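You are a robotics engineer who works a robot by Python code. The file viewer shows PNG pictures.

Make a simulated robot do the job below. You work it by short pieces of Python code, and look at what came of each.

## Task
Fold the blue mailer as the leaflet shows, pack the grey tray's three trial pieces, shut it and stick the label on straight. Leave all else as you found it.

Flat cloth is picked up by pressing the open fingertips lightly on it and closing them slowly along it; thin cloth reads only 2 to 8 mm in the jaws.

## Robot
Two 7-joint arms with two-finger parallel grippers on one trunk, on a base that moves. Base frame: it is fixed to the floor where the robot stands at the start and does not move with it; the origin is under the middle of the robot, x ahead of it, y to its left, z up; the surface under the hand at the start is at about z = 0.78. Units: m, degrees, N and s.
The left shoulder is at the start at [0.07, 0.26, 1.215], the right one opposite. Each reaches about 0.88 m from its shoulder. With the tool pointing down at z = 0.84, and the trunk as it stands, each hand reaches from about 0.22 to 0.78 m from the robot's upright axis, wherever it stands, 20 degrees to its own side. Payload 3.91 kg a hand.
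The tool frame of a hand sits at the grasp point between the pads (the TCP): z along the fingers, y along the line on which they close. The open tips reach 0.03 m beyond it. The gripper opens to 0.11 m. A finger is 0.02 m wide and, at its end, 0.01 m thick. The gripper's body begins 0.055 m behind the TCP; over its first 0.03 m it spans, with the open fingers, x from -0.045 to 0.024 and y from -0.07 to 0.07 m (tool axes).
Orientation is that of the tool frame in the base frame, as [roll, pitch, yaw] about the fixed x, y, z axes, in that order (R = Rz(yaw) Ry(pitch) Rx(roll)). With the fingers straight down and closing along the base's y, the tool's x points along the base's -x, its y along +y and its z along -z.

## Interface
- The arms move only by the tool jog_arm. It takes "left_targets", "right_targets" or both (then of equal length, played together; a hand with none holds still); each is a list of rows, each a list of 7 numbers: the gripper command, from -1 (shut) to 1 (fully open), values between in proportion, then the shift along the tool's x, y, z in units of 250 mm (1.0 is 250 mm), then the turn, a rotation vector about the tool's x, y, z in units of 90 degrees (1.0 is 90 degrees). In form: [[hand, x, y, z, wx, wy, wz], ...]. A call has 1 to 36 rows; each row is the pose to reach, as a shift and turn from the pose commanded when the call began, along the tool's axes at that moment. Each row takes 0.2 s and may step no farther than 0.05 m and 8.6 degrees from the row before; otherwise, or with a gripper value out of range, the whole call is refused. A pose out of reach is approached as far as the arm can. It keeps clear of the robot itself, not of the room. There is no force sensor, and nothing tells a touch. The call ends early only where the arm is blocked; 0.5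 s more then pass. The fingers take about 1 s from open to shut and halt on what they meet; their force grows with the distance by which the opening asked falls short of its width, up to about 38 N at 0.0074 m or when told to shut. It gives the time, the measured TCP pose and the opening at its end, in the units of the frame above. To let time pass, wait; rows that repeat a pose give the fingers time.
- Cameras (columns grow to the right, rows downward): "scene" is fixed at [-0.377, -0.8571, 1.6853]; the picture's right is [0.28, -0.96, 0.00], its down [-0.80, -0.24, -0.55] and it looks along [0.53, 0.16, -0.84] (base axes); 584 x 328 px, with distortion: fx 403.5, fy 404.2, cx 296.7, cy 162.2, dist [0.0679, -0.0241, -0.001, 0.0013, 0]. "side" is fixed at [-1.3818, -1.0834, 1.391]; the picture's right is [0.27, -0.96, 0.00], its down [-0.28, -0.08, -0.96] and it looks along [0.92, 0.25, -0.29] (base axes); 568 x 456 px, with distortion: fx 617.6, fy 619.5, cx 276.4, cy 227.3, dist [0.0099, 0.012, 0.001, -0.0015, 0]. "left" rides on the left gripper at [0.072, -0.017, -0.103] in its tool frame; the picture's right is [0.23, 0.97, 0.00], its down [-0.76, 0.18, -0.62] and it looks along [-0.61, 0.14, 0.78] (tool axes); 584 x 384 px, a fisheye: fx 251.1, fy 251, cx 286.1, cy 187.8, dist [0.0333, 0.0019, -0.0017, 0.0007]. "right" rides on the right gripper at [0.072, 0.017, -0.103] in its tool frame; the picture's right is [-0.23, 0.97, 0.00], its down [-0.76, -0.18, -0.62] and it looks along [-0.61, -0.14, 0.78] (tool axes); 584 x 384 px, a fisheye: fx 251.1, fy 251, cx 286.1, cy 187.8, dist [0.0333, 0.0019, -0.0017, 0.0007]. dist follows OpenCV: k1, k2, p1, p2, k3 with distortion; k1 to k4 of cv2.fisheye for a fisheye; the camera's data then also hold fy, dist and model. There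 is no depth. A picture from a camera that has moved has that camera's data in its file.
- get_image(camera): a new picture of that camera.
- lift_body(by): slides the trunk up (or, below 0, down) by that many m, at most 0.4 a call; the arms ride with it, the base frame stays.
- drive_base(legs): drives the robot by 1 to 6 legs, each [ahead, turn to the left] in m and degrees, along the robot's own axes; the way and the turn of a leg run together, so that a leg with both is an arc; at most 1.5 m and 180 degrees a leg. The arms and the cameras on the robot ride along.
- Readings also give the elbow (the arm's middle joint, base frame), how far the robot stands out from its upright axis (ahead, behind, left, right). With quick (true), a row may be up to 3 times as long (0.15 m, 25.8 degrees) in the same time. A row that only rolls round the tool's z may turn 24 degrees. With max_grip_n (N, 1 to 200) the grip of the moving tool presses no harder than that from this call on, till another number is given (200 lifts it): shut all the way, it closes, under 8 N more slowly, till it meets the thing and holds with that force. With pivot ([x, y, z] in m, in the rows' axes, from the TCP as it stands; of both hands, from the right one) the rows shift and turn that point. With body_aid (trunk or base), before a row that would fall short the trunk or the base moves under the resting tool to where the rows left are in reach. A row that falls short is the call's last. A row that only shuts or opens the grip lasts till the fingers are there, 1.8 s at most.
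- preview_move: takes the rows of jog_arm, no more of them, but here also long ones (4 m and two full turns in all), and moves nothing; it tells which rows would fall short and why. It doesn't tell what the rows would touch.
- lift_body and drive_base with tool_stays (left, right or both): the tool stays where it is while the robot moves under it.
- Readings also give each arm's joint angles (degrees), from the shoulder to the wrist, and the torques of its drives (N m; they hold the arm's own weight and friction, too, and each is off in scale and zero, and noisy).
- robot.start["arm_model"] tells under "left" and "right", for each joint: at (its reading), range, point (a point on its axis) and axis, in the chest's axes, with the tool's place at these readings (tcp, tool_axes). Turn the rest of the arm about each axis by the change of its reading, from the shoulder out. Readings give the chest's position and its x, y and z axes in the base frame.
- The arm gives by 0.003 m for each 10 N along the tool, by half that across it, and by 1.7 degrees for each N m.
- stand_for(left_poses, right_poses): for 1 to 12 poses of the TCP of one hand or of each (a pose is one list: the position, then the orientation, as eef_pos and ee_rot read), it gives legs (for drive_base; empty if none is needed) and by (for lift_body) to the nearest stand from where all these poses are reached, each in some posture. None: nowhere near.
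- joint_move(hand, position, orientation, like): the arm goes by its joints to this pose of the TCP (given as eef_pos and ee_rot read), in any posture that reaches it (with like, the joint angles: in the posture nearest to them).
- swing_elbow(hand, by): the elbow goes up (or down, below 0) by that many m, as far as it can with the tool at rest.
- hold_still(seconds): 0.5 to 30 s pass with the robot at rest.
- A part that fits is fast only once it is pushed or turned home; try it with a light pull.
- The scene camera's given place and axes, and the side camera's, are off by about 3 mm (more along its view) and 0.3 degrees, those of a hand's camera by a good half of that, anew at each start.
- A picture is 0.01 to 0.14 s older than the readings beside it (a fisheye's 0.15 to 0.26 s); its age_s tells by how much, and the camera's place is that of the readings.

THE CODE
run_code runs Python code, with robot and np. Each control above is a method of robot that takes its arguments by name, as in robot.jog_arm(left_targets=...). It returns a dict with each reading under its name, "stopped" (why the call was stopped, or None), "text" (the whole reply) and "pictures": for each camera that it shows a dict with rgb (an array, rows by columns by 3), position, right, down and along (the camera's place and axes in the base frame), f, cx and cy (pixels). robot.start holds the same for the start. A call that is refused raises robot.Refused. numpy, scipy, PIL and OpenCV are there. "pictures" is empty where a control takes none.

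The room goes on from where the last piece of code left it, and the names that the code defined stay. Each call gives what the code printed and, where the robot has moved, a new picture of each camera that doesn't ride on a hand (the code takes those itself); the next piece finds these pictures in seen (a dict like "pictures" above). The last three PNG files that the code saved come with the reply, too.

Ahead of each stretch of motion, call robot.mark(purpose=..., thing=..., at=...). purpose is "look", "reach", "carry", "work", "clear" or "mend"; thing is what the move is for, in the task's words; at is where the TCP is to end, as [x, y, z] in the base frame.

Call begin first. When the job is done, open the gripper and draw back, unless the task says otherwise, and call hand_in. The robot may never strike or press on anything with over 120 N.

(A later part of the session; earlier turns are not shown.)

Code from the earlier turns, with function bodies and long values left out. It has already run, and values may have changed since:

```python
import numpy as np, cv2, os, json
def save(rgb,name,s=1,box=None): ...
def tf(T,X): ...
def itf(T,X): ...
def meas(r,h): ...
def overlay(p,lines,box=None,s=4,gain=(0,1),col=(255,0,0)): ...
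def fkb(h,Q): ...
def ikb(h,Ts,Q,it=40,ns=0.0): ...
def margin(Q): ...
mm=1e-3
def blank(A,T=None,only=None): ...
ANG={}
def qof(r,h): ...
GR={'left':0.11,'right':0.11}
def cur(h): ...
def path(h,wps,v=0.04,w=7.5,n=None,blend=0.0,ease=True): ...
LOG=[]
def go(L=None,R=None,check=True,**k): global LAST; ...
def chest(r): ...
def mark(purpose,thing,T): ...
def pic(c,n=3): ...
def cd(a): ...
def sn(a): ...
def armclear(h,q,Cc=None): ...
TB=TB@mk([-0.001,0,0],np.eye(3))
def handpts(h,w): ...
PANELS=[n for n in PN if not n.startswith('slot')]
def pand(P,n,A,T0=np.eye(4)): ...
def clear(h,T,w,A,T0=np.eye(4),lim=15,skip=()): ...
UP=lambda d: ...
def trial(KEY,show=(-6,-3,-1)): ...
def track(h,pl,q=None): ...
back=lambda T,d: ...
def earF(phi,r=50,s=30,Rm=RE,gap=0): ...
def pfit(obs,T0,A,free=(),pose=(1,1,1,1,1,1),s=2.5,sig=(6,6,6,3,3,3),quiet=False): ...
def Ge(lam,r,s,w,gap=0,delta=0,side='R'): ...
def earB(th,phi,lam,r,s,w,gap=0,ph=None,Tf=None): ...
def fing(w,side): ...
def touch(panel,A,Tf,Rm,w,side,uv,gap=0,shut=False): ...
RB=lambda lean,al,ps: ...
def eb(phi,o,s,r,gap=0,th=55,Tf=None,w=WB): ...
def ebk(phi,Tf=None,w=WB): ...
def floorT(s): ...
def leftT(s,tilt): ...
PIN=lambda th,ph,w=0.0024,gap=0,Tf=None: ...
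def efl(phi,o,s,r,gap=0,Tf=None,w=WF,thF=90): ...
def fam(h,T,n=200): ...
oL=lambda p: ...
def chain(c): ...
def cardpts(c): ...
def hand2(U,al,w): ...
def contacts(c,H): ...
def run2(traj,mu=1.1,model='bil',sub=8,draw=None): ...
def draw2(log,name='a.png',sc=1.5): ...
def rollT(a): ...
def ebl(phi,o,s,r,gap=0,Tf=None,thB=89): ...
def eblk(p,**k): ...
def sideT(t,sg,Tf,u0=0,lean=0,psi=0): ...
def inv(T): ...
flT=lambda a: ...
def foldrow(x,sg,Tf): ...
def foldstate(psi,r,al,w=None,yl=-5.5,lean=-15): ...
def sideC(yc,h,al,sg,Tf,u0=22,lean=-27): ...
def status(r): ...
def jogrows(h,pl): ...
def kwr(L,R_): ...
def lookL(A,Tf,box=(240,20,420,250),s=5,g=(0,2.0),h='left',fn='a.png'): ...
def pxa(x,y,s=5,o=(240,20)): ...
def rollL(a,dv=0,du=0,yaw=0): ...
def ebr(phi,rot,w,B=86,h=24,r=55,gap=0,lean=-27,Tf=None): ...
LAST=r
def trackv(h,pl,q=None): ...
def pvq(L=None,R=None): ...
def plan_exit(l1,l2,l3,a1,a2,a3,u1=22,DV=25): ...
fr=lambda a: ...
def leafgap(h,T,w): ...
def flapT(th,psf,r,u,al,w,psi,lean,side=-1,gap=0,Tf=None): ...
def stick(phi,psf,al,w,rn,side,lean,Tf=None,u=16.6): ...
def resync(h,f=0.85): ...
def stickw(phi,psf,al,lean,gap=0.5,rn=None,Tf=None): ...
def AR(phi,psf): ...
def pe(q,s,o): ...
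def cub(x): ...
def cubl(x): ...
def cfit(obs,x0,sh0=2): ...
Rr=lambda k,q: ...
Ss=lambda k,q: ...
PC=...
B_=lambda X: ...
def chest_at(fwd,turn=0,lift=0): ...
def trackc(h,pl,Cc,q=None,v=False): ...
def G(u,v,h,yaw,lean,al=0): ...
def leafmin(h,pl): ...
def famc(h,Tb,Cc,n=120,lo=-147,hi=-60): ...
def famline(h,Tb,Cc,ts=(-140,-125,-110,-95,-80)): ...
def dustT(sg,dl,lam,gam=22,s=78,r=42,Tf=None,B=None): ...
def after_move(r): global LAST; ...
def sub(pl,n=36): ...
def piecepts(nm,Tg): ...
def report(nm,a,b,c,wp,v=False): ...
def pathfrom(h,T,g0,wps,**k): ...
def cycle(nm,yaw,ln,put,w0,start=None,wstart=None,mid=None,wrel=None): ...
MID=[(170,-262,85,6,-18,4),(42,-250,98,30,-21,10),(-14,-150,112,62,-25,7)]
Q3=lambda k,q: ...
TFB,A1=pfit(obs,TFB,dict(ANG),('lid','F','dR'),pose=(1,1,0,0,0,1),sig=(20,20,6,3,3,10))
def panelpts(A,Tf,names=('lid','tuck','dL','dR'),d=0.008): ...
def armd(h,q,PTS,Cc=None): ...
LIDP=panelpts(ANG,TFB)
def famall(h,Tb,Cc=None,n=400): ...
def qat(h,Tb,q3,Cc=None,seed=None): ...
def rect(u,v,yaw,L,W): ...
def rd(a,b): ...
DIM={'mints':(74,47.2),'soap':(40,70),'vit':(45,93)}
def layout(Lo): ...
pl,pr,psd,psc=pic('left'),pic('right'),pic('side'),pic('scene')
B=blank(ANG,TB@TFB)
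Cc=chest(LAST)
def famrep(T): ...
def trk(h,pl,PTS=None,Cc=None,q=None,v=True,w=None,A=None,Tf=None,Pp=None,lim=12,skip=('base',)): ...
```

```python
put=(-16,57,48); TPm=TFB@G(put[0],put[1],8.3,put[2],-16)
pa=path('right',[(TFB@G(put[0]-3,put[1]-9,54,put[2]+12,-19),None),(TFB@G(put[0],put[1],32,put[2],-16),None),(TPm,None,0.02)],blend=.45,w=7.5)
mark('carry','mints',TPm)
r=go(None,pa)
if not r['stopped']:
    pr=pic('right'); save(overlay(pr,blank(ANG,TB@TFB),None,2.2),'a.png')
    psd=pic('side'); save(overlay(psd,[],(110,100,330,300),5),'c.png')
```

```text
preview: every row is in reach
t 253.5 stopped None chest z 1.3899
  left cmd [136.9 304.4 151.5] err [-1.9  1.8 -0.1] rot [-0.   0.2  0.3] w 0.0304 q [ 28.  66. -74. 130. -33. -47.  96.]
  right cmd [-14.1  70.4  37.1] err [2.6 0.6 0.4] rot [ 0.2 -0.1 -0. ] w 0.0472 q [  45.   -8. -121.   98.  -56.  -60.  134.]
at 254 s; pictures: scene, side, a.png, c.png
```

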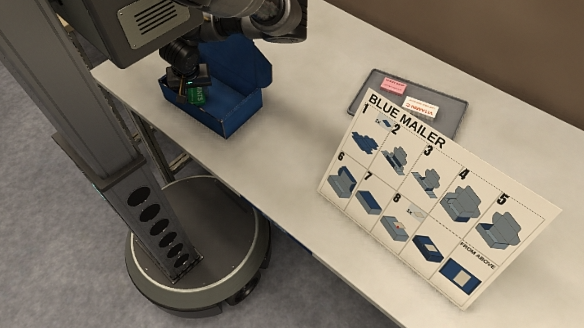

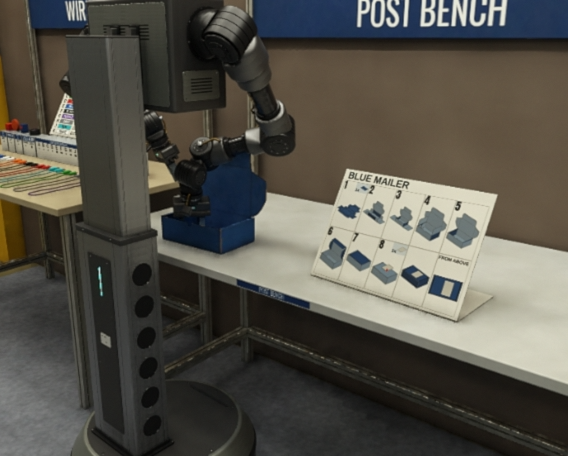

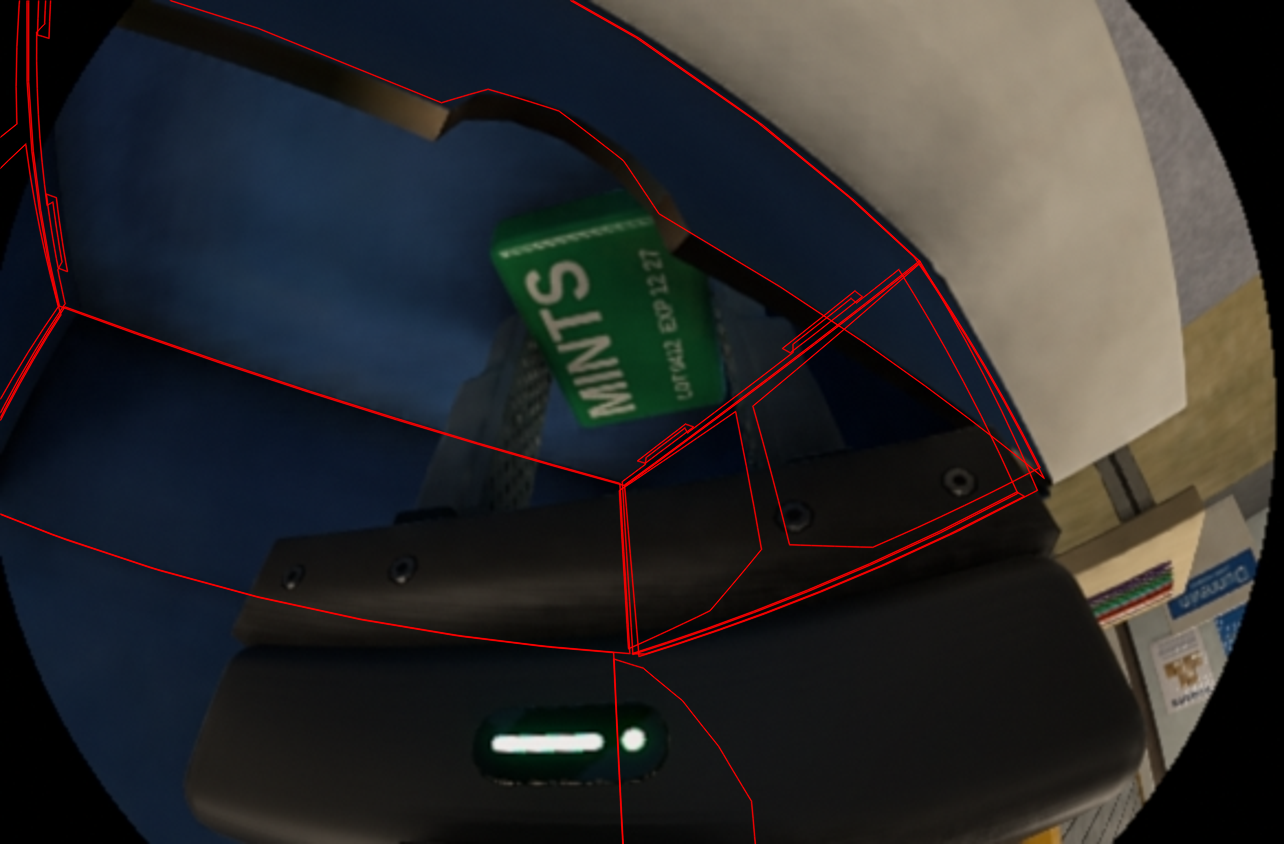

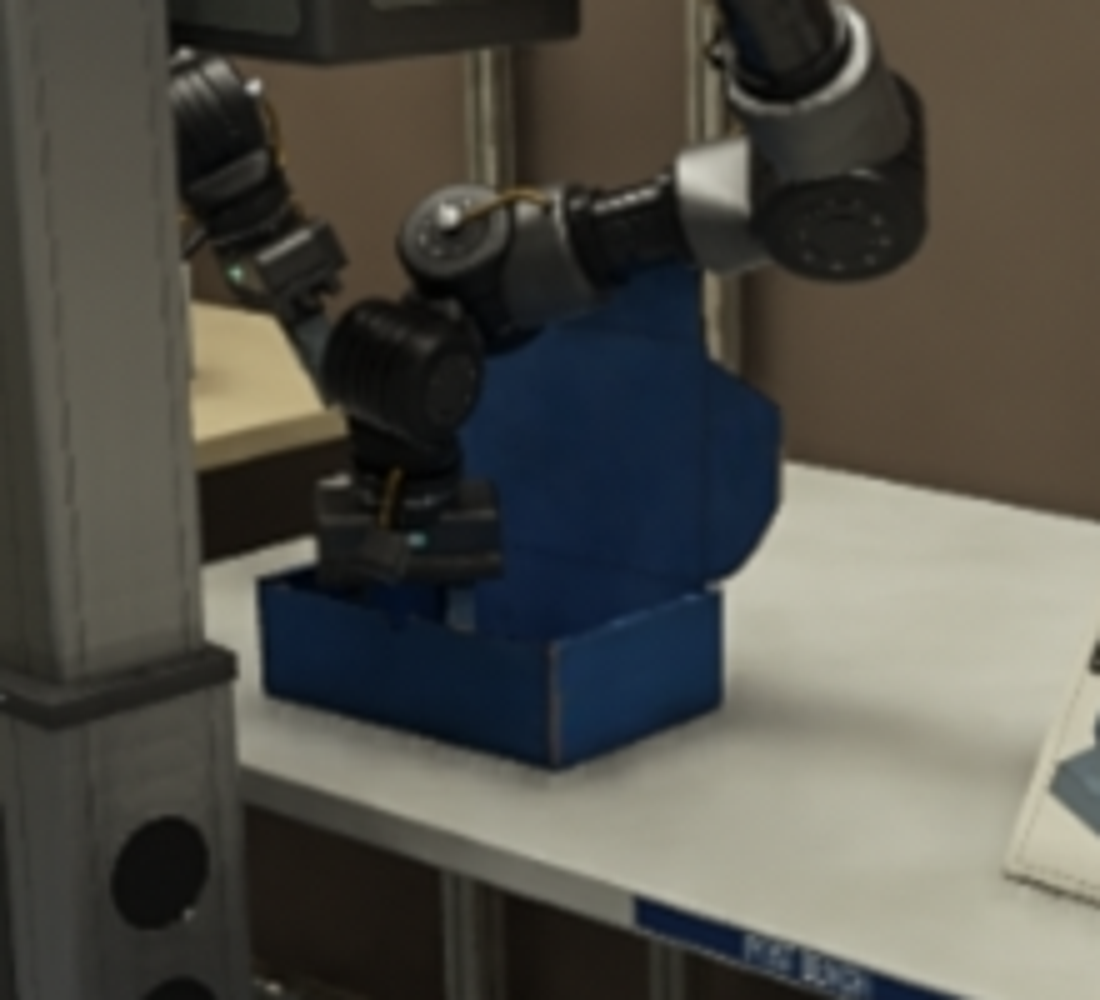

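```python
for put in [(-15,-50,45),(-12,-48,55),(-15,-52,35),(-15,-52,25),(-8,-45,65)]:
    T=TFB@G(put[0],put[1],8.3,put[2],-16); q=qat('right',T,-120)
    print(put,q.round(0),'m',round(margin(q)),'lid',round(armd('right',q,LIDP)*1e3),clear('right',T,0.102,ANG,TFB,lim=14,skip=('base',)).replace('table','t'), 'gap to mints',round(rd(rect(*put,*DIM['vit']),rect(-14,57,48,*DIM['mints']))))
x=PC['vit']
ret=[(TFB@G(-17,56,40,48,-16),0.060),(TFB@G(-22,30,92,52,-20,2),0.07),(TFB@G(-30,-50,108,56,-23,5),0.085),(G(-14,-150,108,52,-25,8),0.1),(G(*MID[1]),0.11),(G(*MID[0]),0.11),(G(x[0]-14,x[1]+5,52,x[2],-15),0.11)]
pc=pathfrom('right',cur('right'),0.060,ret,blend=.45,w=8)
print(len(pc)); q=trk('right',pc); print(pvq(None,pc)); print(leafmin('right',pc))
```

```text
(-15, -50, 45) [  44.   12. -120.  111.  -44.  -66.  117.] m 27 lid 14 f+/t:5.5 f+/F:-1 f-/t:5.5 f-/eBR:2.3 f-/oR:3.5 f-/sR:-0.2 f-/iR:-1.2 body/F:4.8 body/oR:4.5 body/sR:2.3 body/iR:4.1 gap to mints 18
(-12, -48, 55) [  45.   14. -120.  111.  -40.  -62.  103.] m 27 lid 7 f+/t:5.5 f+/F:-1.1 f-/t:5.5 f-/eBR:8.1 f-/oR:10.3 f-/sR:4.7 f-/iR:3.2 body/F:4.9 body/oR:6.7 body/sR:2.2 body/iR:4.1 gap to mints 23
(-15, -52, 35) [  44.    9. -120.  110.  -52.  -69.  137.] m 27 lid 17 f+/t:5.5 f+/F:2.6 f-/t:5.5 f-/eFR:4.3 f-/eBR:-0.7 f-/oR:-1.1 f-/sR:-0.8 f-/iR:-1.1 body/F:5 body/eFR:10.2 body/oR:4.2 body/sR:2.3 body/iR:4.1 gap to mints 15
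(-15, -52, 25) [  44.    5. -120.  109.  -66.  -70.  160.] m 12 lid 23 f+/t:5.5 f+/F:10 f-/t:5.5 f-/eFR:-1.2 f-/eBR:1.6 f-/oR:-1.2 f-/sR:-0.8 f-/iR:-1.2 body/F:4.8 body/eFR:8.6 body/oR:4.8 body/sR:2.3 body/iR:4.6 gap to mints 16
(-8, -45, 65) [  47.   14. -120.  110.  -39.  -57.   92.] m 27 lid -2 f+/t:5.5 f+/F:-0.1 f-/t:5.5 f-/iR:13 body/F:6.8 body/oR:12.7 body/sR:6.9 body/iR:6.1 gap to mints 25
22
  [-15.  69.  56.] [  45.   -7. -117.  101.  -66.  -61.  139.] e 0.0 m 16 lid -3 leaf 161  
  [-17.  57.  92.] [  46.   -6. -114.  110.  -77.  -62.  149.] e 0.0 m 7 lid 10 leaf 157  
  [-19.  33. 119.] [  49.   -4. -115.  119.  -82.  -63.  155.] e 0.0 m 2 lid 29 leaf 142  
  [-20.  -3. 128.] [  50.    4. -115.  126.  -75.  -65.  145.] e 0.0 m 9 lid 29 leaf 93  
  [-21. -41. 135.] [  47.   18. -110.  132.  -62.  -66.  121.] e 0.0 m 12 lid 32 leaf 36  
  [-20. -79. 135.] [  38.   33. -101.  134.  -48.  -65.   95.] e 0.0 m 10 lid 87 leaf 54  
  [ -20. -118.  135.] [ 30.  44. -94. 136. -36. -60.  76.] e 0.0 m 8 lid 120 leaf 96  
  [ -17. -156.  135.] [ 25.  53. -89. 136. -28. -54.  66.] e 0.0 m 8 lid 137 leaf 115  
  [  -3. -191.  132.] [ 25.  58. -88. 135. -25. -49.  67.] e 0.0 m 9 lid 145 leaf 99  
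  [  16. -225.  129.] [ 26.  62. -86. 133. -25. -45.  73.] e 0.0 m 11 lid 155 leaf 85  
  [  36. -255.  126.] [ 27.  65. -85. 130. -26. -42.  80.] e 0.0 m 14 lid 165 leaf 74  
  [  70. -261.  122.] [ 32.  63. -85. 128. -31. -44.  91.] e 0.0 m 16 lid 152 leaf 49  
  [ 106. -263.  119.] [ 36.  58. -84. 124. -39. -46. 104.] e 0.0 m 20 lid 136 leaf 29  
  [ 142. -264.  115.] [ 40.  54. -83. 120. -47. -48. 116.] e 0.0 m 24 lid 124 leaf 29  
  [ 175. -278.  111.] [ 43.  52. -82. 115. -50. -45. 119.] e 0.0 m 29 lid 133 leaf 33  
  [ 203. -304.  107.] [ 44.  53. -81. 109. -48. -40. 114.] e 0.0 m 35 lid 162 leaf 28  
  [ 231. -330.  102.] [ 46.  53. -81. 102. -48. -34. 108.] e 0.0 m 36 lid 191 leaf 12  
  [ 259. -356.   97.] [ 48.  52. -80.  94. -48. -29. 103.] e 0.0 m 36 lid 220 leaf 18  
  [ 287. -382.   93.] [ 50.  51. -80.  86. -48. -24.  97.] e 0.0 m 36 lid 249 leaf 43  
  [ 316. -408.   88.] [ 52.  49. -80.  76. -48. -19.  91.] e 0.0 m 36 lid 280 leaf 72  
  [ 344. -434.   83.] [ 54.  45. -81.  64. -48. -13.  85.] e 0.0 m 36 lid 312 leaf 92  
  [ 358. -447.   81.] [ 56.  43. -82.  58. -48. -10.  81.] e 0.0 m 36 lid 328 leaf 98  
every row is in reach
25
at 254 s; pictures: scene, side
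```

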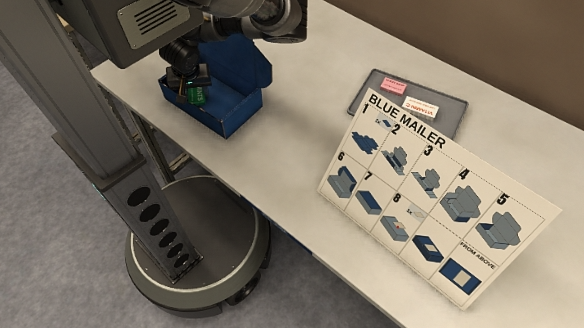

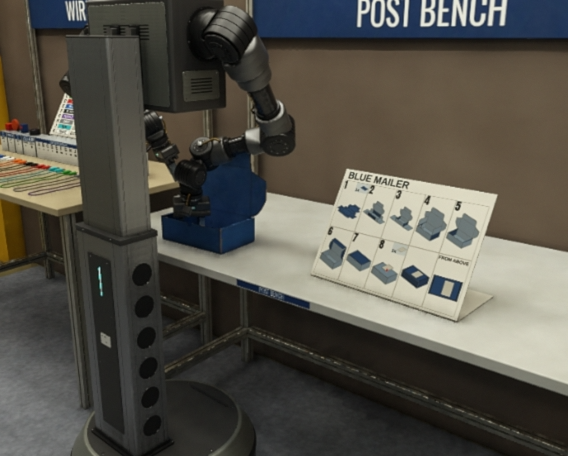

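```python
for r_,c_ in LOG[-8:]:
    print(r_['time_s'],(inv(TB)@meas(r_,'right'))[:3,3].round(3),qof(r_,'right').round(0), 'leaf',round(armclear('right',qof(r_,'right'),chest(r_))*1e3))
def leaffam(T,q3s=(-125,-110,-95,-80)):
    Q=famc('right',T,chest(LAST),n=150,lo=-147,hi=-50); out=[]
    for q3 in q3s:
        q=Q[np.abs(Q[:,2]-q3).argmin()]; out.append('q3 %d m%d leaf %d lid %d'%(q[2],margin(q),armclear('right',q)*1e3,armd('right',q,LIDP)*1e3))
    return ' | '.join(out)
ret=[(TFB@G(-17,56,40,50,-16),0.060),(TFB@G(-22,28,92,57,-20,2),0.07),(TFB@G(-30,-50,108,60,-23,5),0.085),(G(-14,-150,110,56,-25,8),0.1),(G(*MID[1]),0.11),(G(*MID[0]),0.11),(G(290,-330,75,8,-15,2),0.11),(G(x[0]-14,x[1]+5,52,x[2],-14),0.11)]
pc=pathfrom('right',cur('right'),0.060,ret,blend=.45,w=8)
for T,g in pc: print((T[:3,3]*1e3).round(0),leaffam(T))
print(pvq(None,pc)); print(leafmin('right',pc))
```

```text
234.7 [ 0.011 -0.095  0.052] [  46.   20. -104.  103.  -43.  -71.  140.] leaf 144
236.1 [-0.002 -0.094  0.092] [ 34.  21. -83. 110. -66. -81. 144.] leaf 160
240.4 [ 0.029 -0.289  0.125] [  70.   51. -124.  117.  -20.  -43.  130.] leaf 78
242.2 [ 0.192 -0.281  0.125] [  70.   51. -124.  117.  -20.  -43.  131.] leaf 36
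243.6 [ 0.286 -0.347  0.083] [  69.   41. -116.   90.  -40.  -29.  146.] leaf 61
246.9 [ 0.308 -0.353  0.036] [  65.   36. -118.   76.  -34.  -23.  140.] leaf 74
251.4 [-0.001  0.049  0.087] [  58.   -4. -124.  110.  -49.  -46.  101.] leaf 146
253.5 [-0.012  0.071  0.037] [  45.   -8. -121.   98.  -56.  -60.  134.] leaf 161
[-15.  69.  57.] q3 -125 m11 leaf 184 lid 0 | q3 -109 m16 leaf 149 lid 3 | q3 -95 m13 leaf 134 lid 9 | q3 -80 m25 leaf 121 lid 27
[-16.  55.  93.] q3 -124 m12 leaf 183 lid 20 | q3 -109 m6 leaf 143 lid 10 | q3 -94 m17 leaf 154 lid 86 | q3 -80 m29 leaf 147 lid 72
[-18.  30. 120.] q3 -125 m15 leaf 167 lid 28 | q3 -110 m4 leaf 118 lid 21 | q3 -92 m22 leaf 130 lid 82 | q3 -79 m22 leaf 155 lid 77
[-19.  -8. 129.] q3 -124 m16 leaf 110 lid 21 | q3 -110 m13 leaf 67 lid 18 | q3 -94 m1 leaf 122 lid 94 | q3 -79 m16 leaf 164 lid 91
[-20. -47. 135.] q3 -125 m12 leaf 57 lid 38 | q3 -109 m12 leaf 33 lid 38 | q3 -94 m12 leaf 34 lid 38 | q3 -78 m0 leaf 164 lid 96
[-19. -87. 136.] q3 -124 m9 leaf 63 lid 90 | q3 -110 m9 leaf 61 lid 90 | q3 -95 m9 leaf 60 lid 90 | q3 -79 m9 leaf 74 lid 90
[ -18. -127.  137.] q3 -124 m8 leaf 96 lid 122 | q3 -109 m8 leaf 97 lid 122 | q3 -95 m8 leaf 101 lid 122 | q3 -82 m8 leaf 111 lid 122
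[ -15. -165.  136.] q3 -125 m8 leaf 106 lid 137 | q3 -110 m8 leaf 106 lid 137 | q3 -94 m8 leaf 105 lid 137 | q3 -79 m8 leaf 105 lid 137
[   0. -196.  133.] q3 -125 m9 leaf 93 lid 145 | q3 -110 m9 leaf 92 lid 145 | q3 -95 m9 leaf 92 lid 145 | q3 -81 m9 leaf 92 lid 145
[  17. -226.  130.] q3 -124 m11 leaf 82 lid 155 | q3 -109 m11 leaf 82 lid 155 | q3 -94 m11 leaf 82 lid 155 | q3 -79 m11 leaf 82 lid 155
[  35. -254.  126.] q3 -125 m13 leaf 73 lid 165 | q3 -110 m13 leaf 73 lid 165 | q3 -95 m13 leaf 74 lid 165 | q3 -80 m13 leaf 74 lid 165
[  68. -261.  122.] q3 -124 m15 leaf 49 lid 152 | q3 -109 m15 leaf 49 lid 152 | q3 -96 m16 leaf 50 lid 153 | q3 -80 m16 leaf 50 lid 153
[ 105. -263.  119.] q3 -124 m19 leaf 31 lid 135 | q3 -109 m19 leaf 30 lid 135 | q3 -95 m19 leaf 30 lid 136 | q3 -80 m19 leaf 29 lid 136
[ 142. -264.  115.] q3 -125 m21 leaf 38 lid 121 | q3 -109 m23 leaf 35 lid 122 | q3 -94 m23 leaf 31 lid 123 | q3 -80 m23 leaf 28 lid 124
[ 178. -275.  112.] q3 -124 m22 leaf 52 lid 127 | q3 -110 m28 leaf 47 lid 129 | q3 -94 m29 leaf 43 lid 130 | q3 -80 m29 leaf 38 lid 132
[ 213. -294.  109.] q3 -125 m21 leaf 34 lid 154 | q3 -109 m35 leaf 35 lid 156 | q3 -94 m36 leaf 37 lid 158 | q3 -79 m31 leaf 38 lid 158
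[ 248. -313.  107.] q3 -124 m22 leaf 36 lid 185 | q3 -110 m36 leaf 36 lid 187 | q3 -94 m37 leaf 36 lid 187 | q3 -80 m31 leaf 37 lid 185
[ 281. -334.  104.] q3 -124 m22 leaf 53 lid 219 | q3 -109 m37 leaf 53 lid 218 | q3 -94 m37 leaf 52 lid 216 | q3 -79 m30 leaf 52 lid 213
[ 304. -365.   97.] q3 -125 m21 leaf 68 lid 254 | q3 -110 m36 leaf 67 lid 251 | q3 -95 m38 leaf 66 lid 248 | q3 -79 m32 leaf 65 lid 245
[ 326. -397.   91.] q3 -124 m22 leaf 90 lid 283 | q3 -109 m37 leaf 88 lid 285 | q3 -94 m39 leaf 87 lid 282 | q3 -80 m33 leaf 85 lid 278
[ 347. -430.   84.] q3 -124 m22 leaf 113 lid 305 | q3 -109 m37 leaf 111 lid 311 | q3 -94 m39 leaf 107 lid 315 | q3 -79 m33 leaf 95 lid 312
[ 358. -446.   81.] q3 -125 m21 leaf 121 lid 316 | q3 -110 m36 leaf 120 lid 323 | q3 -94 m39 leaf 110 lid 331 | q3 -79 m33 leaf 97 lid 328
every row is in reach
50
at 254 s; pictures: scene, side
```

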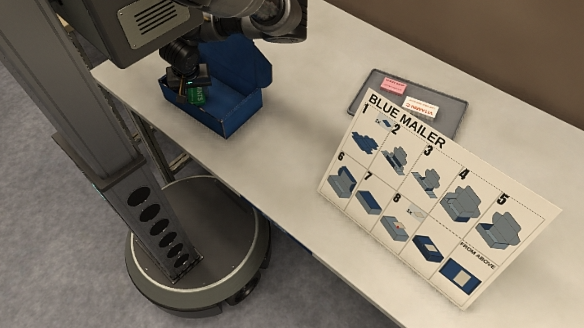

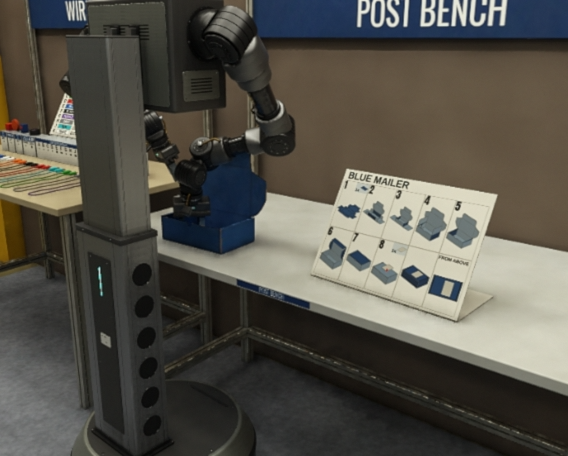

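```python
for nm in ('vit','soap'):
    x=PC[nm]
    for ln in (0,-8,-16,-24):
        T=G(x[0],x[1],7.8,x[2]+90,ln)
        Q=famc('right',T,chest(LAST),n=200,lo=-147,hi=-50)
        if not len(Q): print(nm,ln,'none'); continue
        out=[]
        for q3 in (-125,-105,-85):
            q=Q[np.abs(Q[:,2]-q3).argmin()]; out.append('%s m%d leaf %d'%(q.round(0),margin(q),armclear('right',q)*1e3))
        print(nm,ln,' | '.join(out), leafmin('right',[(T,.06)]))
```

```text
vit 0 none
vit -8 none
vit -16 none
vit -24 none
soap 0 none
soap -8 none
soap -16 none
soap -24 none
at 254 s; pictures: none, as the robot has not moved
```

```python
def hclr(h,T,w,A=None,Tf=None,parts=('f+','f-','body','cam')):
    A=ANG if A is None else A; Tf=TFB if Tf is None else Tf; D=handpts(h,w); o={}
    for p in parts:
        X=tf(T,D[p]); o[p]=min(pand(X,n,A,Tf).min() for n in ('F','B','iR','sR','iL','sL','lid','tuck','dR','dL'))*1e3
    return o
res=[]
for ln in (-10,-14):
  for yaw in (25,35,45,55,65):
    for pu in (-12,-6,0,6):
        for pv_ in (-46,-40,-34):
            T=TFB@G(pu,pv_,9,yaw,ln); o=hclr('right',T,0.101); gp=rd(rect(pu,pv_,yaw,*DIM['vit']),rect(-14,57,48,*DIM['mints']))
            fs=[rect(*(np.array([pu,pv_])+s*(50.5+5)*np.array([-sn(yaw),cd(yaw)])),yaw,20,10) for s in(1,-1)]
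            gf=min(rd(f,rect(-14,57,48,*DIM['mints'])) for f in fs)
            if min(o['f+'],o['f-'])>4 and min(gp,gf)>5:
                q=qat('right',T,-120); res.append((ln,yaw,pu,pv_,{k:round(v,1) for k,v in o.items()},round(gp),round(gf),'lid',round(armd('right',q,LIDP)*1e3),'m',round(margin(q))))
for r_ in res: print(r_)
```

```text
(-10, 35, -6, -40, {'f+': np.float64(19.1), 'f-': np.float64(7.7), 'body': np.float64(10.2), 'cam': np.float64(31.3)}, 6, 6, 'lid', -7, 'm', 19)
(-10, 45, -12, -46, {'f+': np.float64(6.2), 'f-': np.float64(6.0), 'body': np.float64(9.2), 'cam': np.float64(29.6)}, 13, 25, 'lid', -7, 'm', 22)
(-10, 45, -12, -40, {'f+': np.float64(6.2), 'f-': np.float64(11.9), 'body': np.float64(10.6), 'cam': np.float64(29.4)}, 9, 21, 'lid', -7, 'm', 22)
(-10, 45, -6, -46, {'f+': np.float64(12.0), 'f-': np.float64(6.0), 'body': np.float64(9.2), 'cam': np.float64(28.5)}, 11, 21, 'lid', -12, 'm', 23)
(-10, 45, -6, -40, {'f+': np.float64(12.0), 'f-': np.float64(11.9), 'body': np.float64(12.2), 'cam': np.float64(28.1)}, 5, 17, 'lid', -12, 'm', 23)
(-10, 45, 0, -46, {'f+': np.float64(18.0), 'f-': np.float64(6.0), 'body': np.float64(9.2), 'cam': np.float64(28.1)}, 12, 17, 'lid', -18, 'm', 24)
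(-10, 45, 0, -40, {'f+': np.float64(18.0), 'f-': np.float64(11.9), 'body': np.float64(12.2), 'cam': np.float64(27.1)}, 7, 13, 'lid', -18, 'm', 23)
(-10, 45, 6, -46, {'f+': np.float64(23.9), 'f-': np.float64(6.0), 'body': np.float64(9.2), 'cam': np.float64(27.1)}, 15, 13, 'lid', -23, 'm', 25)
(-10, 45, 6, -40, {'f+': np.float64(23.9), 'f-': np.float64(11.9), 'body': np.float64(12.2), 'cam': np.float64(26.7)}, 11, 9, 'lid', -23, 'm', 24)
(-10, 55, -6, -46, {'f+': np.float64(7.9), 'f-': np.float64(12.0), 'body': np.float64(11.0), 'cam': np.float64(28.7)}, 18, 30, 'lid', -17, 'm', 27)
(-10, 55, -6, -40, {'f+': np.float64(7.9), 'f-': np.float64(18.0), 'body': np.float64(11.9), 'cam': np.float64(28.0)}, 13, 26, 'lid', -17, 'm', 26)
(-10, 55, -6, -34, {'f+': np.float64(7.9), 'f-': np.float64(23.9), 'body': np.float64(11.9), 'cam': np.float64(27.2)}, 8, 22, 'lid', -17, 'm', 25)
(-10, 55, 0, -46, {'f+': np.float64(13.8), 'f-': np.float64(12.0), 'body': np.float64(11.0), 'cam': np.float64(28.1)}, 15, 27, 'lid', -22, 'm', 27)
(-10, 55, 0, -40, {'f+': np.float64(13.8), 'f-': np.float64(18.0), 'body': np.float64(14.6), 'cam': np.float64(27.4)}, 9, 22, 'lid', -23, 'm', 27)
(-10, 55, 6, -46, {'f+': np.float64(19.8), 'f-': np.float64(12.0), 'body': np.float64(11.0), 'cam': np.float64(27.7)}, 15, 23, 'lid', -28, 'm', 27)
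(-10, 55, 6, -40, {'f+': np.float64(19.8), 'f-': np.float64(14.6), 'body': np.float64(11.5), 'cam': np.float64(26.7)}, 9, 18, 'lid', -28, 'm', 27)
(-10, 65, -6, -46, {'f+': np.float64(5.6), 'f-': np.float64(19.7), 'body': np.float64(11.6), 'cam': np.float64(29.5)}, 25, 39, 'lid', -22, 'm', 27)
(-10, 65, -6, -40, {'f+': np.float64(5.6), 'f-': np.float64(21.8), 'body': np.float64(11.6), 'cam': np.float64(28.3)}, 20, 35, 'lid', -22, 'm', 27)
(-10, 65, -6, -34, {'f+': np.float64(5.6), 'f-': np.float64(21.8), 'body': np.float64(11.6), 'cam': np.float64(27.4)}, 14, 30, 'lid', -22, 'm', 27)
(-10, 65, 0, -46, {'f+': np.float64(11.6), 'f-': np.float64(15.8), 'body': np.float64(13.8), 'cam': np.float64(28.9)}, 23, 36, 'lid', -28, 'm', 27)
(-10, 65, 0, -40, {'f+': np.float64(11.6), 'f-': np.float64(15.8), 'body': np.float64(13.8), 'cam': np.float64(28.1)}, 17, 31, 'lid', -28, 'm', 27)
(-10, 65, 0, -34, {'f+': np.float64(11.6), 'f-': np.float64(15.8), 'body': np.float64(13.8), 'cam': np.float64(27.1)}, 12, 26, 'lid', -28, 'm', 27)
(-10, 65, 6, -46, {'f+': np.float64(17.6), 'f-': np.float64(9.8), 'body': np.float64(11.4), 'cam': np.float64(28.4)}, 20, 33, 'lid', -33, 'm', 27)
(-10, 65, 6, -40, {'f+': np.float64(17.6), 'f-': np.float64(9.8), 'body': np.float64(11.4), 'cam': np.float64(27.7)}, 15, 27, 'lid', -33, 'm', 27)
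(-10, 65, 6, -34, {'f+': np.float64(17.6), 'f-': np.float64(9.8), 'body': np.float64(11.4), 'cam': np.float64(26.7)}, 9, 22, 'lid', -33, 'm', 27)
(-14, 35, -6, -40, {'f+': np.float64(15.2), 'f-': np.float64(4.8), 'body': np.float64(6.9), 'cam': np.float64(25.6)}, 6, 6, 'lid', 3, 'm', 24)
(-14, 45, -6, -40, {'f+': np.float64(8.4), 'f-': np.float64(8.4), 'body': np.float64(8.0), 'cam': np.float64(22.0)}, 5, 17, 'lid', -2, 'm', 27)
(-14, 45, 0, -40, {'f+': np.float64(14.3), 'f-': np.float64(8.4), 'body': np.float64(8.0), 'cam': np.float64(20.7)}, 7, 13, 'lid', -8, 'm', 27)
(-14, 45, 6, -40, {'f+': np.float64(20.2), 'f-': np.float64(8.4), 'body': np.float64(8.0), 'cam': np.float64(19.9)}, 11, 9, 'lid', -13, 'm', 26)
(-14, 55, -6, -46, {'f+': np.float64(4.9), 'f-': np.float64(7.9), 'body': np.float64(5.9), 'cam': np.float64(23.0)}, 18, 30, 'lid', -8, 'm', 27)
(-14, 55, -6, -40, {'f+': np.float64(4.9), 'f-': np.float64(13.6), 'body': np.float64(9.2), 'cam': np.float64(21.7)}, 13, 26, 'lid', -9, 'm', 27)
(-14, 55, -6, -34, {'f+': np.float64(4.9), 'f-': np.float64(19.4), 'body': np.float64(9.2), 'cam': np.float64(20.8)}, 8, 22, 'lid', -9, 'm', 27)
(-14, 55, 0, -46, {'f+': np.float64(10.9), 'f-': np.float64(7.9), 'body': np.float64(5.9), 'cam': np.float64(22.3)}, 15, 27, 'lid', -14, 'm', 27)
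(-14, 55, 0, -40, {'f+': np.float64(10.9), 'f-': np.float64(13.6), 'body': np.float64(10.1), 'cam': np.float64(21.2)}, 9, 22, 'lid', -15, 'm', 27)
(-14, 55, 6, -46, {'f+': np.float64(16.8), 'f-': np.float64(7.9), 'body': np.float64(5.9), 'cam': np.float64(21.4)}, 15, 23, 'lid', -19, 'm', 27)
(-14, 55, 6, -40, {'f+': np.float64(16.8), 'f-': np.float64(13.6), 'body': np.float64(10.1), 'cam': np.float64(20.3)}, 9, 18, 'lid', -20, 'm', 27)
(-14, 65, 0, -46, {'f+': np.float64(9.4), 'f-': np.float64(14.8), 'body': np.float64(8.7), 'cam': np.float64(23.1)}, 23, 36, 'lid', -17, 'm', 27)
(-14, 65, 0, -40, {'f+': np.float64(9.4), 'f-': np.float64(16.6), 'body': np.float64(10.7), 'cam': np.float64(21.9)}, 17, 31, 'lid', -20, 'm', 27)
(-14, 65, 0, -34, {'f+': np.float64(9.4), 'f-': np.float64(16.6), 'body': np.float64(10.7), 'cam': np.float64(20.8)}, 12, 26, 'lid', -21, 'm', 27)
(-14, 65, 6, -46, {'f+': np.float64(15.4), 'f-': np.float64(10.6), 'body': np.float64(8.7), 'cam': np.float64(22.6)}, 20, 33, 'lid', -21, 'm', 27)
(-14, 65, 6, -40, {'f+': np.float64(15.4), 'f-': np.float64(10.6), 'body': np.float64(13.5), 'cam': np.float64(21.4)}, 15, 27, 'lid', -25, 'm', 27)
(-14, 65, 6, -34, {'f+': np.float64(15.4), 'f-': np.float64(10.6), 'body': np.float64(14.1), 'cam': np.float64(20.1)}, 9, 22, 'lid', -27, 'm', 27)
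at 254 s; pictures: none, as the robot has not moved
```

```python
x=PC['vit']
mark('clear','mints',TFB@G(-22,28,92,57,-20,2))
p0=[(cur('right'),0.060)]
ret=[(TFB@G(-17,56,40,50,-16),0.060),(TFB@G(-22,28,92,57,-20,2),0.07),(TFB@G(-30,-50,108,60,-23,5),0.085),(G(-14,-150,110,56,-25,8),0.1),(G(*MID[1]),0.11),(G(*MID[0]),0.11),(G(290,-330,75,8,-15,2),0.11),(G(x[0]-14,x[1]+5,52,x[2],-14),0.11)]
r=go(None,p0)
THv=ret[-1][0]
mark('reach','vitamin C pack',THv)
pc=path('right',ret,blend=.45,w=8)
r=go(None,pc)
pr,psd,psc=pic('right'),pic('side'),pic('scene')
save(overlay(pr,cubl(PC['vit'])+cubl(PC['soap']),(100,20,480,280),3.5),'a.png')
B=blank(ANG,TB@TFB)
save(np.hstack([overlay(psd,[],(140,130,290,280),4.5),overlay(psd,B,(140,130,290,280),4.5)]),'c.png')
save(np.hstack([overlay(psc,[],(140,0,290,150),4.5),overlay(psc,B,(140,0,290,150),4.5)]),'b.png')
```

```text
preview: every row is in reach
t 254.1 stopped None chest z 1.3899
  left cmd [136.9 304.4 151.5] err [-2.   1.9 -0.1] rot [0.1 0.2 0.3] w 0.0304 q [ 28.  66. -74. 130. -33. -47.  96.]
  right cmd [-14.1  70.4  37.1] err [ 0.4  0.8 -0. ] rot [ 0.  -0.1  0. ] w 0.0606 q [  45.   -8. -122.   98.  -56.  -60.  134.]
preview: every row is in reach
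t 259.0 stopped None chest z 1.3893
  left cmd [136.9 304.4 151.5] err [-2.   1.8  0. ] rot [0.1 0.2 0.1] w 0.0304 q [ 28.  66. -74. 130. -34. -47.  97.]
  right cmd [ 358.3 -446.4   81.1] err [ 0.2  1.5 -0.3] rot [-0.1  0.1  0. ] w 0.1094 q [ 62.  43. -96.  59. -44.  -5.  88.]
at 259 s; pictures: scene, side, a.png, c.png, b.png
```

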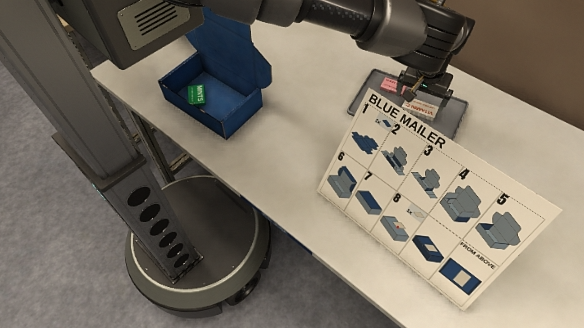

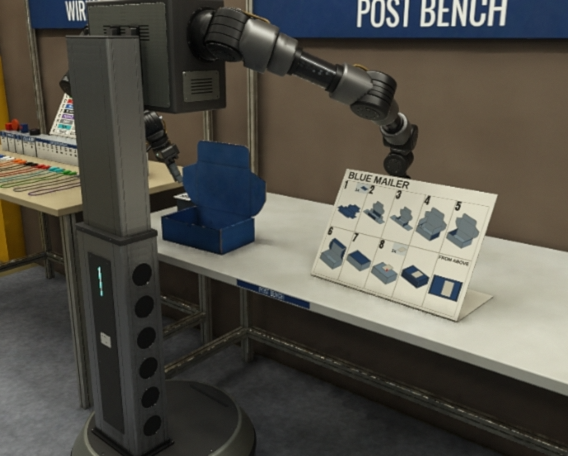

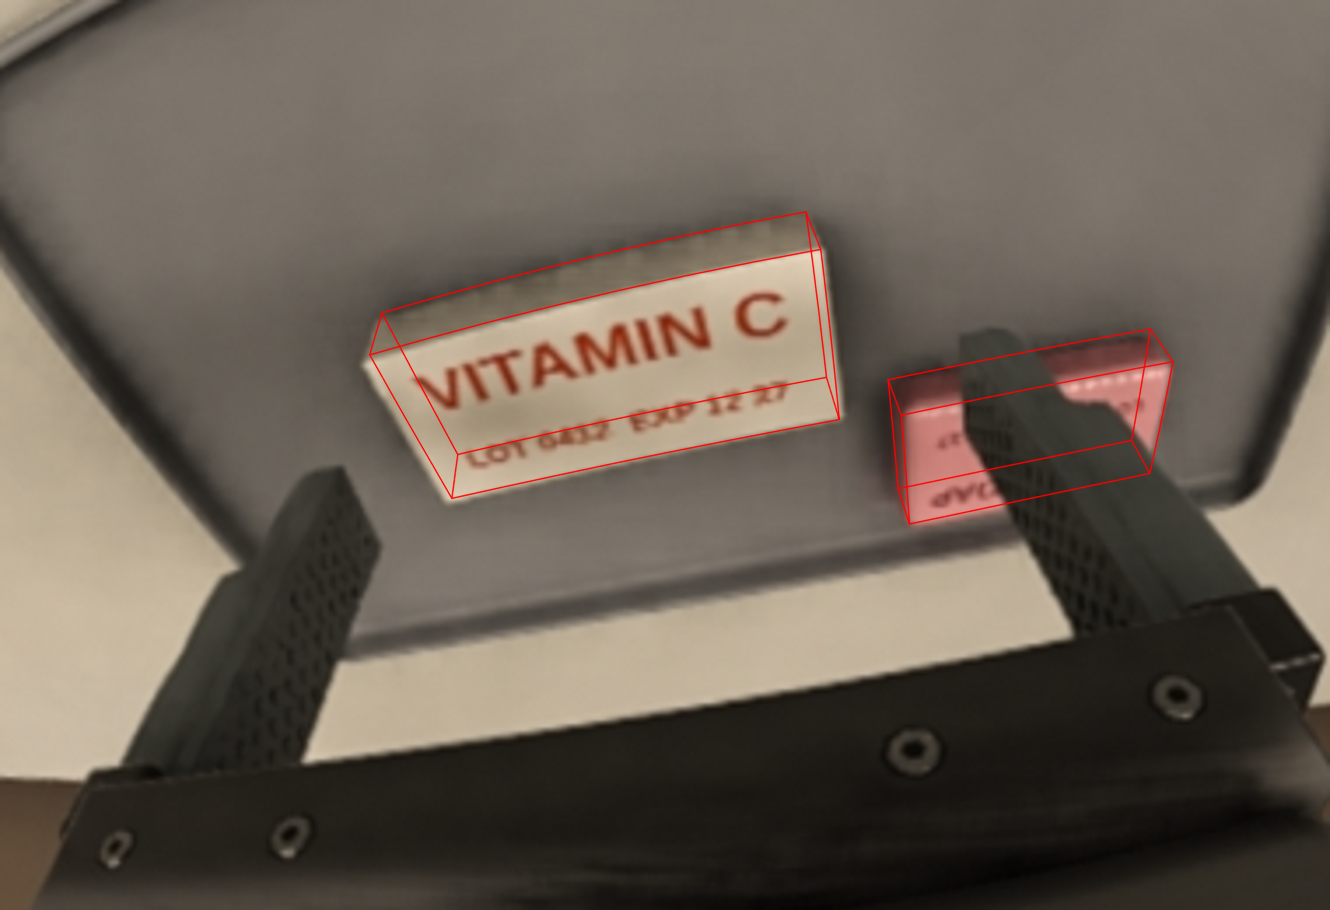

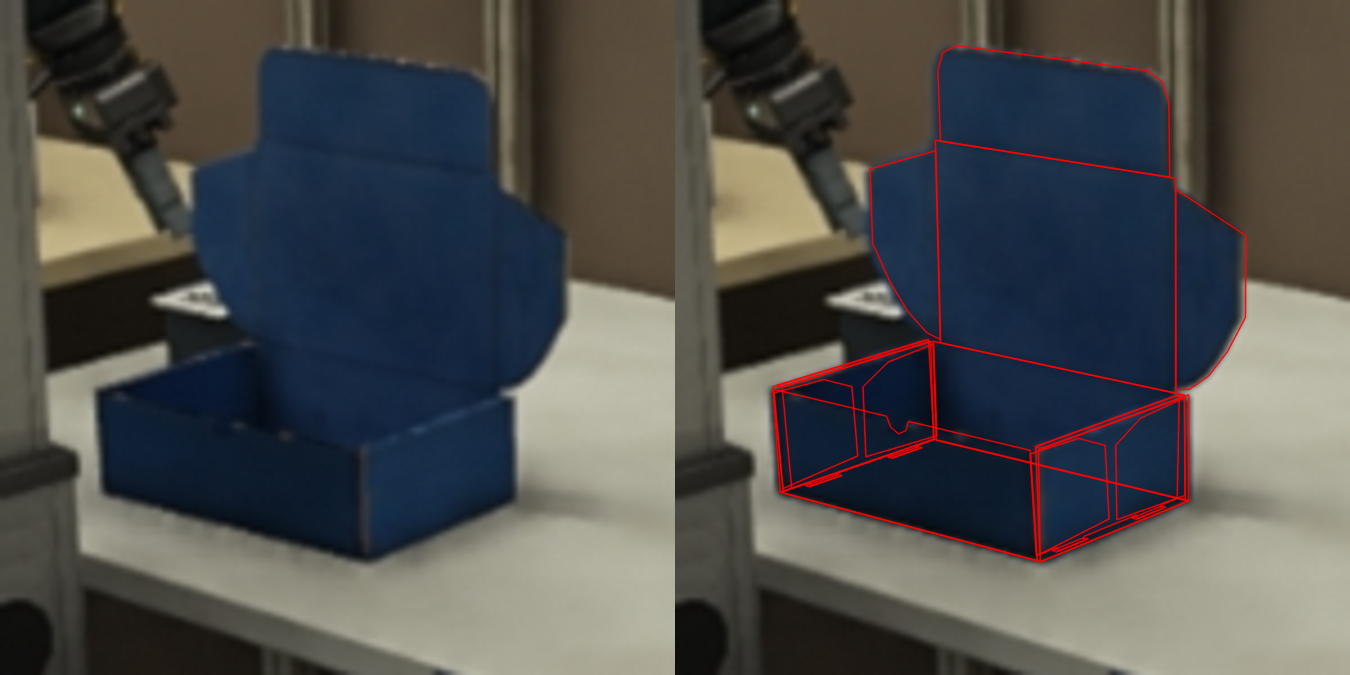

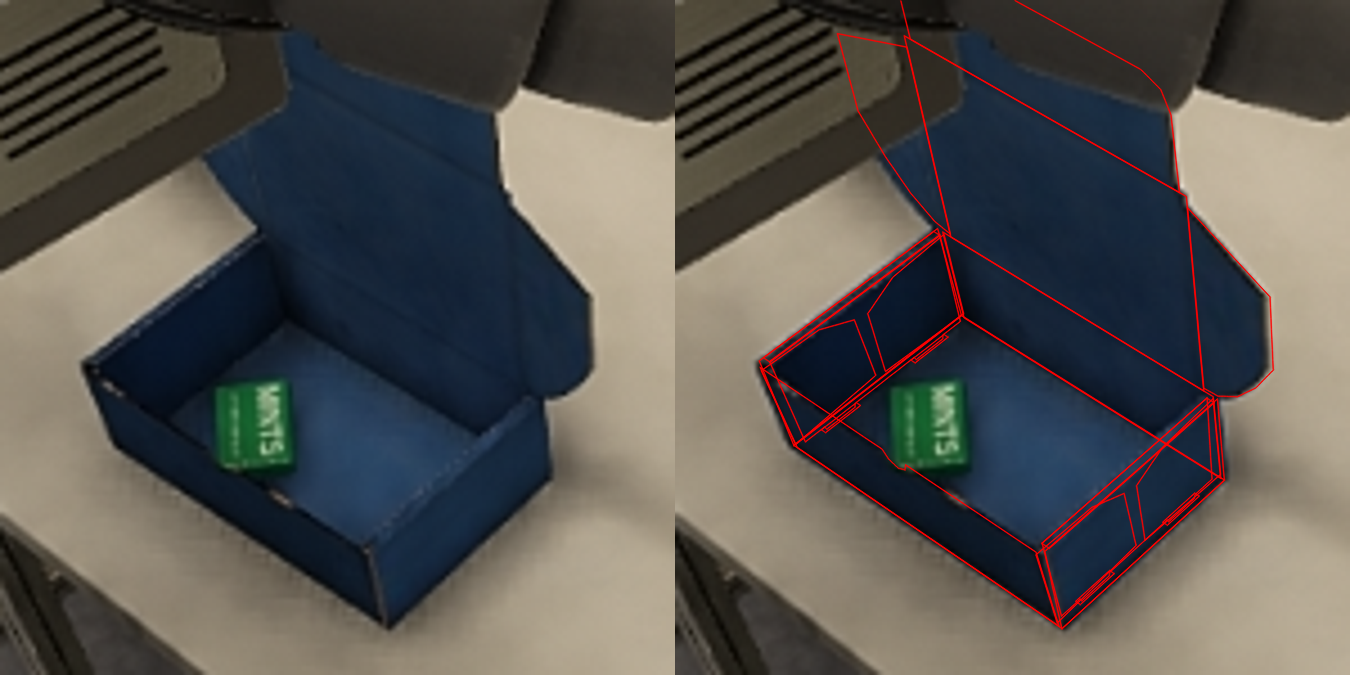

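```python
resync('right')
x=PC['vit']; TGv=G(x[0],x[1]-0.3,8.0,x[2],-14)
pa=path('right',[(G(x[0]-3,x[1]+0.5,28,x[2],-14),0.11),(TGv,0.11,0.02)],blend=.3)
mark('reach','vitamin C pack',TGv)
r=go(None,pa+[(TGv,0.082)],max_grip_n=14)
pr=pic('right'); save(overlay(pr,cubl(PC['vit'])+cubl(PC['soap']),(100,20,480,280),3.2),'a.png')
```

```text
preview: every row is in reach
t 261.8 stopped None chest z 1.3893
  left cmd [136.9 304.4 151.5] err [-1.9  1.6  0. ] rot [0.1 0.2 0.1] w 0.0304 q [ 28.  66. -74. 130. -34. -47.  97.]
  right cmd [ 372.3 -451.7   37.1] err [ 1.  -0.9 -0.8] rot [ 0.4 -0.   0.1] w 0.0935 q [ 58.  34. -97.  40. -40.   4.  82.]
at 262 s; pictures: scene, side, a.png
```

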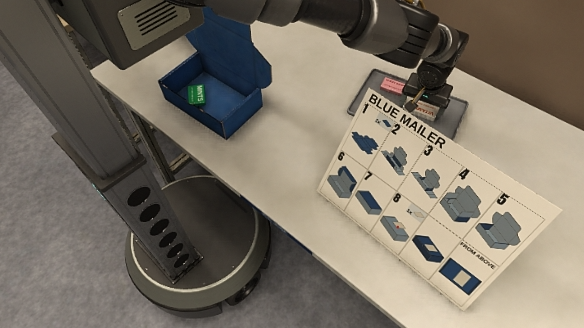

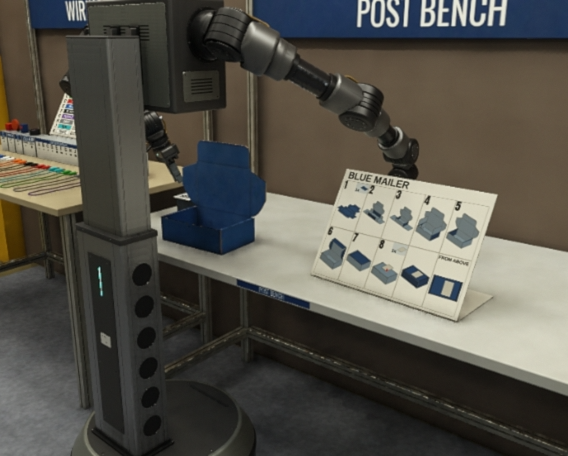

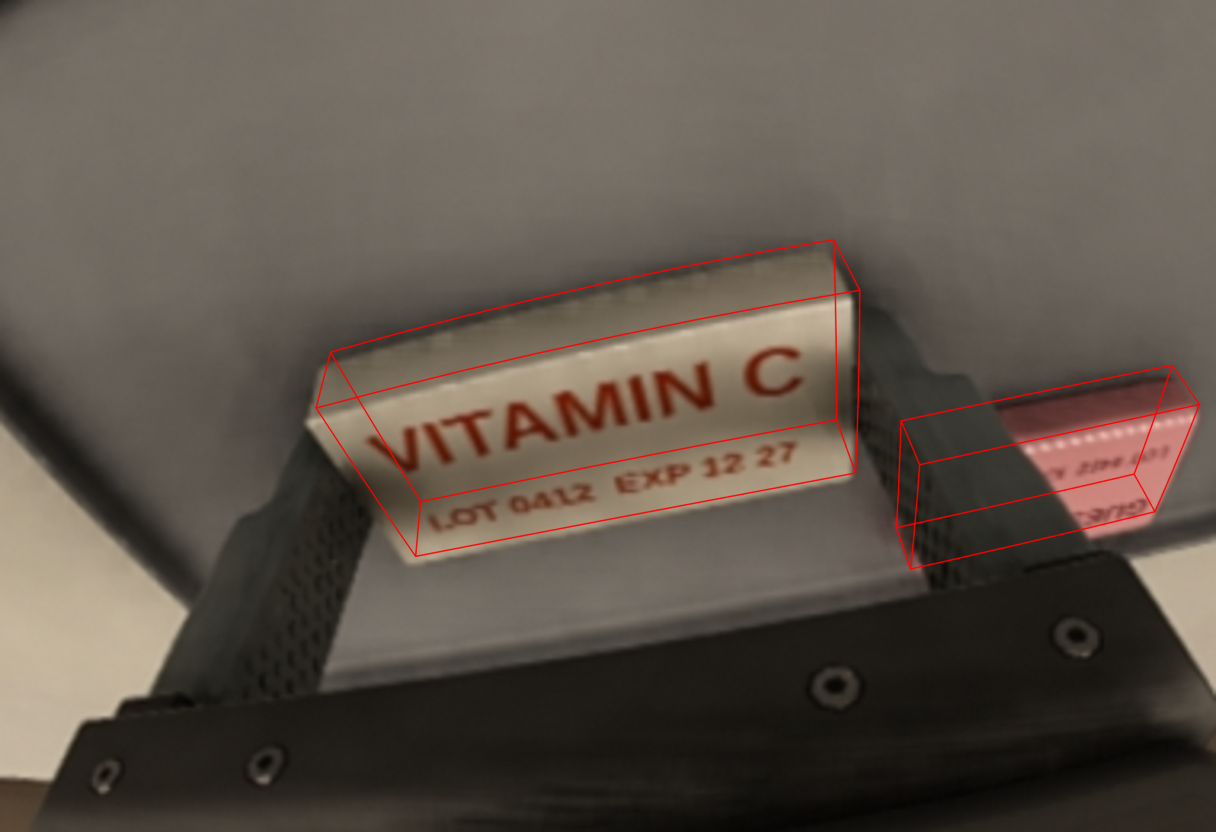

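```python
Pv=piecepts('vit',inv(TB)@meas(LAST,'right'))
put=(-7,-41,46); TPv=TFB@G(put[0],put[1],8.3,put[2],-14)
def carry(x,put,ln,hp):
    return [(G(x[0]-10,x[1]+4,48,x[2],ln),None,0.03),(G(290,-330,75,8,-15,2),None),(G(*MID[0]),None),(G(*MID[1]),None),(G(-14,-150,112,52,-25,8),None),(TFB@G(put[0]-6,put[1]-6,108,put[2]+4,ln-5,2),None),(TFB@G(put[0]-1,put[1],hp+52,put[2],ln-1),None)]
wv=carry(x,put,-14,8.3)
pb=path('right',wv+[(TPv,None,0.025)],blend=.45,w=8)
print(len(pb),pvq(None,pb),leafmin('right',pb))
Ci=np.linalg.inv(chest(LAST))@TB
for T,g in pb[8:]:
    print((T[:3,3]*1e3).round(0),leaffam(T,(-122,-100)),'| piece',round(min(pand(tf(T,Pv),n,ANG,TFB).min() for n in PANELS if n!='base')*1e3),{k:round(float(v)) for k,v in hclr('right',T,0.0935).items()})
```

```text
23 every row is in reach 50
[ 171. -271.  113.] q3 -121 m25 leaf 50 lid 124 | q3 -100 m27 leaf 43 lid 126 | piece 105 {'f+': 82, 'f-': 184, 'body': 78, 'cam': 94}
[ 136. -264.  116.] q3 -121 m22 leaf 34 lid 123 | q3 -100 m22 leaf 30 lid 124 | piece 82 {'f+': 62, 'f-': 169, 'body': 63, 'cam': 91}
[ 100. -263.  119.] q3 -121 m18 leaf 32 lid 137 | q3 -100 m18 leaf 31 lid 138 | piece 67 {'f+': 54, 'f-': 159, 'body': 63, 'cam': 110}
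[  64. -261.  123.] q3 -122 m15 leaf 51 lid 154 | q3 -99 m15 leaf 51 lid 154 | piece 62 {'f+': 68, 'f-': 148, 'body': 67, 'cam': 138}
[  33. -251.  127.] q3 -122 m12 leaf 74 lid 164 | q3 -100 m12 leaf 74 lid 164 | piece 75 {'f+': 89, 'f-': 133, 'body': 83, 'cam': 160}
[  13. -220.  131.] q3 -121 m10 leaf 86 lid 154 | q3 -99 m10 leaf 86 lid 154 | piece 65 {'f+': 70, 'f-': 101, 'body': 83, 'cam': 159}
[  -5. -187.  136.] q3 -121 m8 leaf 101 lid 146 | q3 -99 m8 leaf 100 lid 146 | piece 44 {'f+': 50, 'f-': 75, 'body': 70, 'cam': 150}
[ -16. -152.  138.] q3 -122 m7 leaf 114 lid 137 | q3 -99 m7 leaf 118 lid 137 | piece 35 {'f+': 36, 'f-': 58, 'body': 51, 'cam': 139}
[ -14. -114.  138.] q3 -122 m7 leaf 76 lid 108 | q3 -99 m7 leaf 73 lid 106 | piece 27 {'f+': 34, 'f-': 38, 'body': 45, 'cam': 126}
[-10. -76. 137.] q3 -122 m9 leaf 56 lid 41 | q3 -100 m0 leaf 34 lid 40 | piece 23 {'f+': 33, 'f-': 23, 'body': 45, 'cam': 123}
[ -6. -41. 133.] q3 -121 m4 leaf 111 lid 36 | q3 -100 m13 leaf 82 lid 84 | piece 24 {'f+': 30, 'f-': 27, 'body': 40, 'cam': 110}
[ -3. -29. 102.] q3 -122 m9 leaf 111 lid 14 | q3 -103 m10 leaf 87 lid 76 | piece 19 {'f+': 21, 'f-': 23, 'body': 35, 'cam': 81}
[ -1. -26.  73.] q3 -121 m17 leaf 94 lid 2 | q3 -99 m2 leaf 71 lid -1 | piece 20 {'f+': 15, 'f-': 16, 'body': 33, 'cam': 55}
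[ -0. -26.  49.] q3 -121 m25 leaf 76 lid -1 | q3 -99 m19 leaf 56 lid -1 | piece 19 {'f+': 11, 'f-': 12, 'body': 17, 'cam': 33}
[  0. -26.  37.] q3 -122 m24 leaf 70 lid -1 | q3 -100 m26 leaf 52 lid 2 | piece 19 {'f+': 10, 'f-': 10, 'body': 8, 'cam': 22}
at 262 s; pictures: scene, side
```

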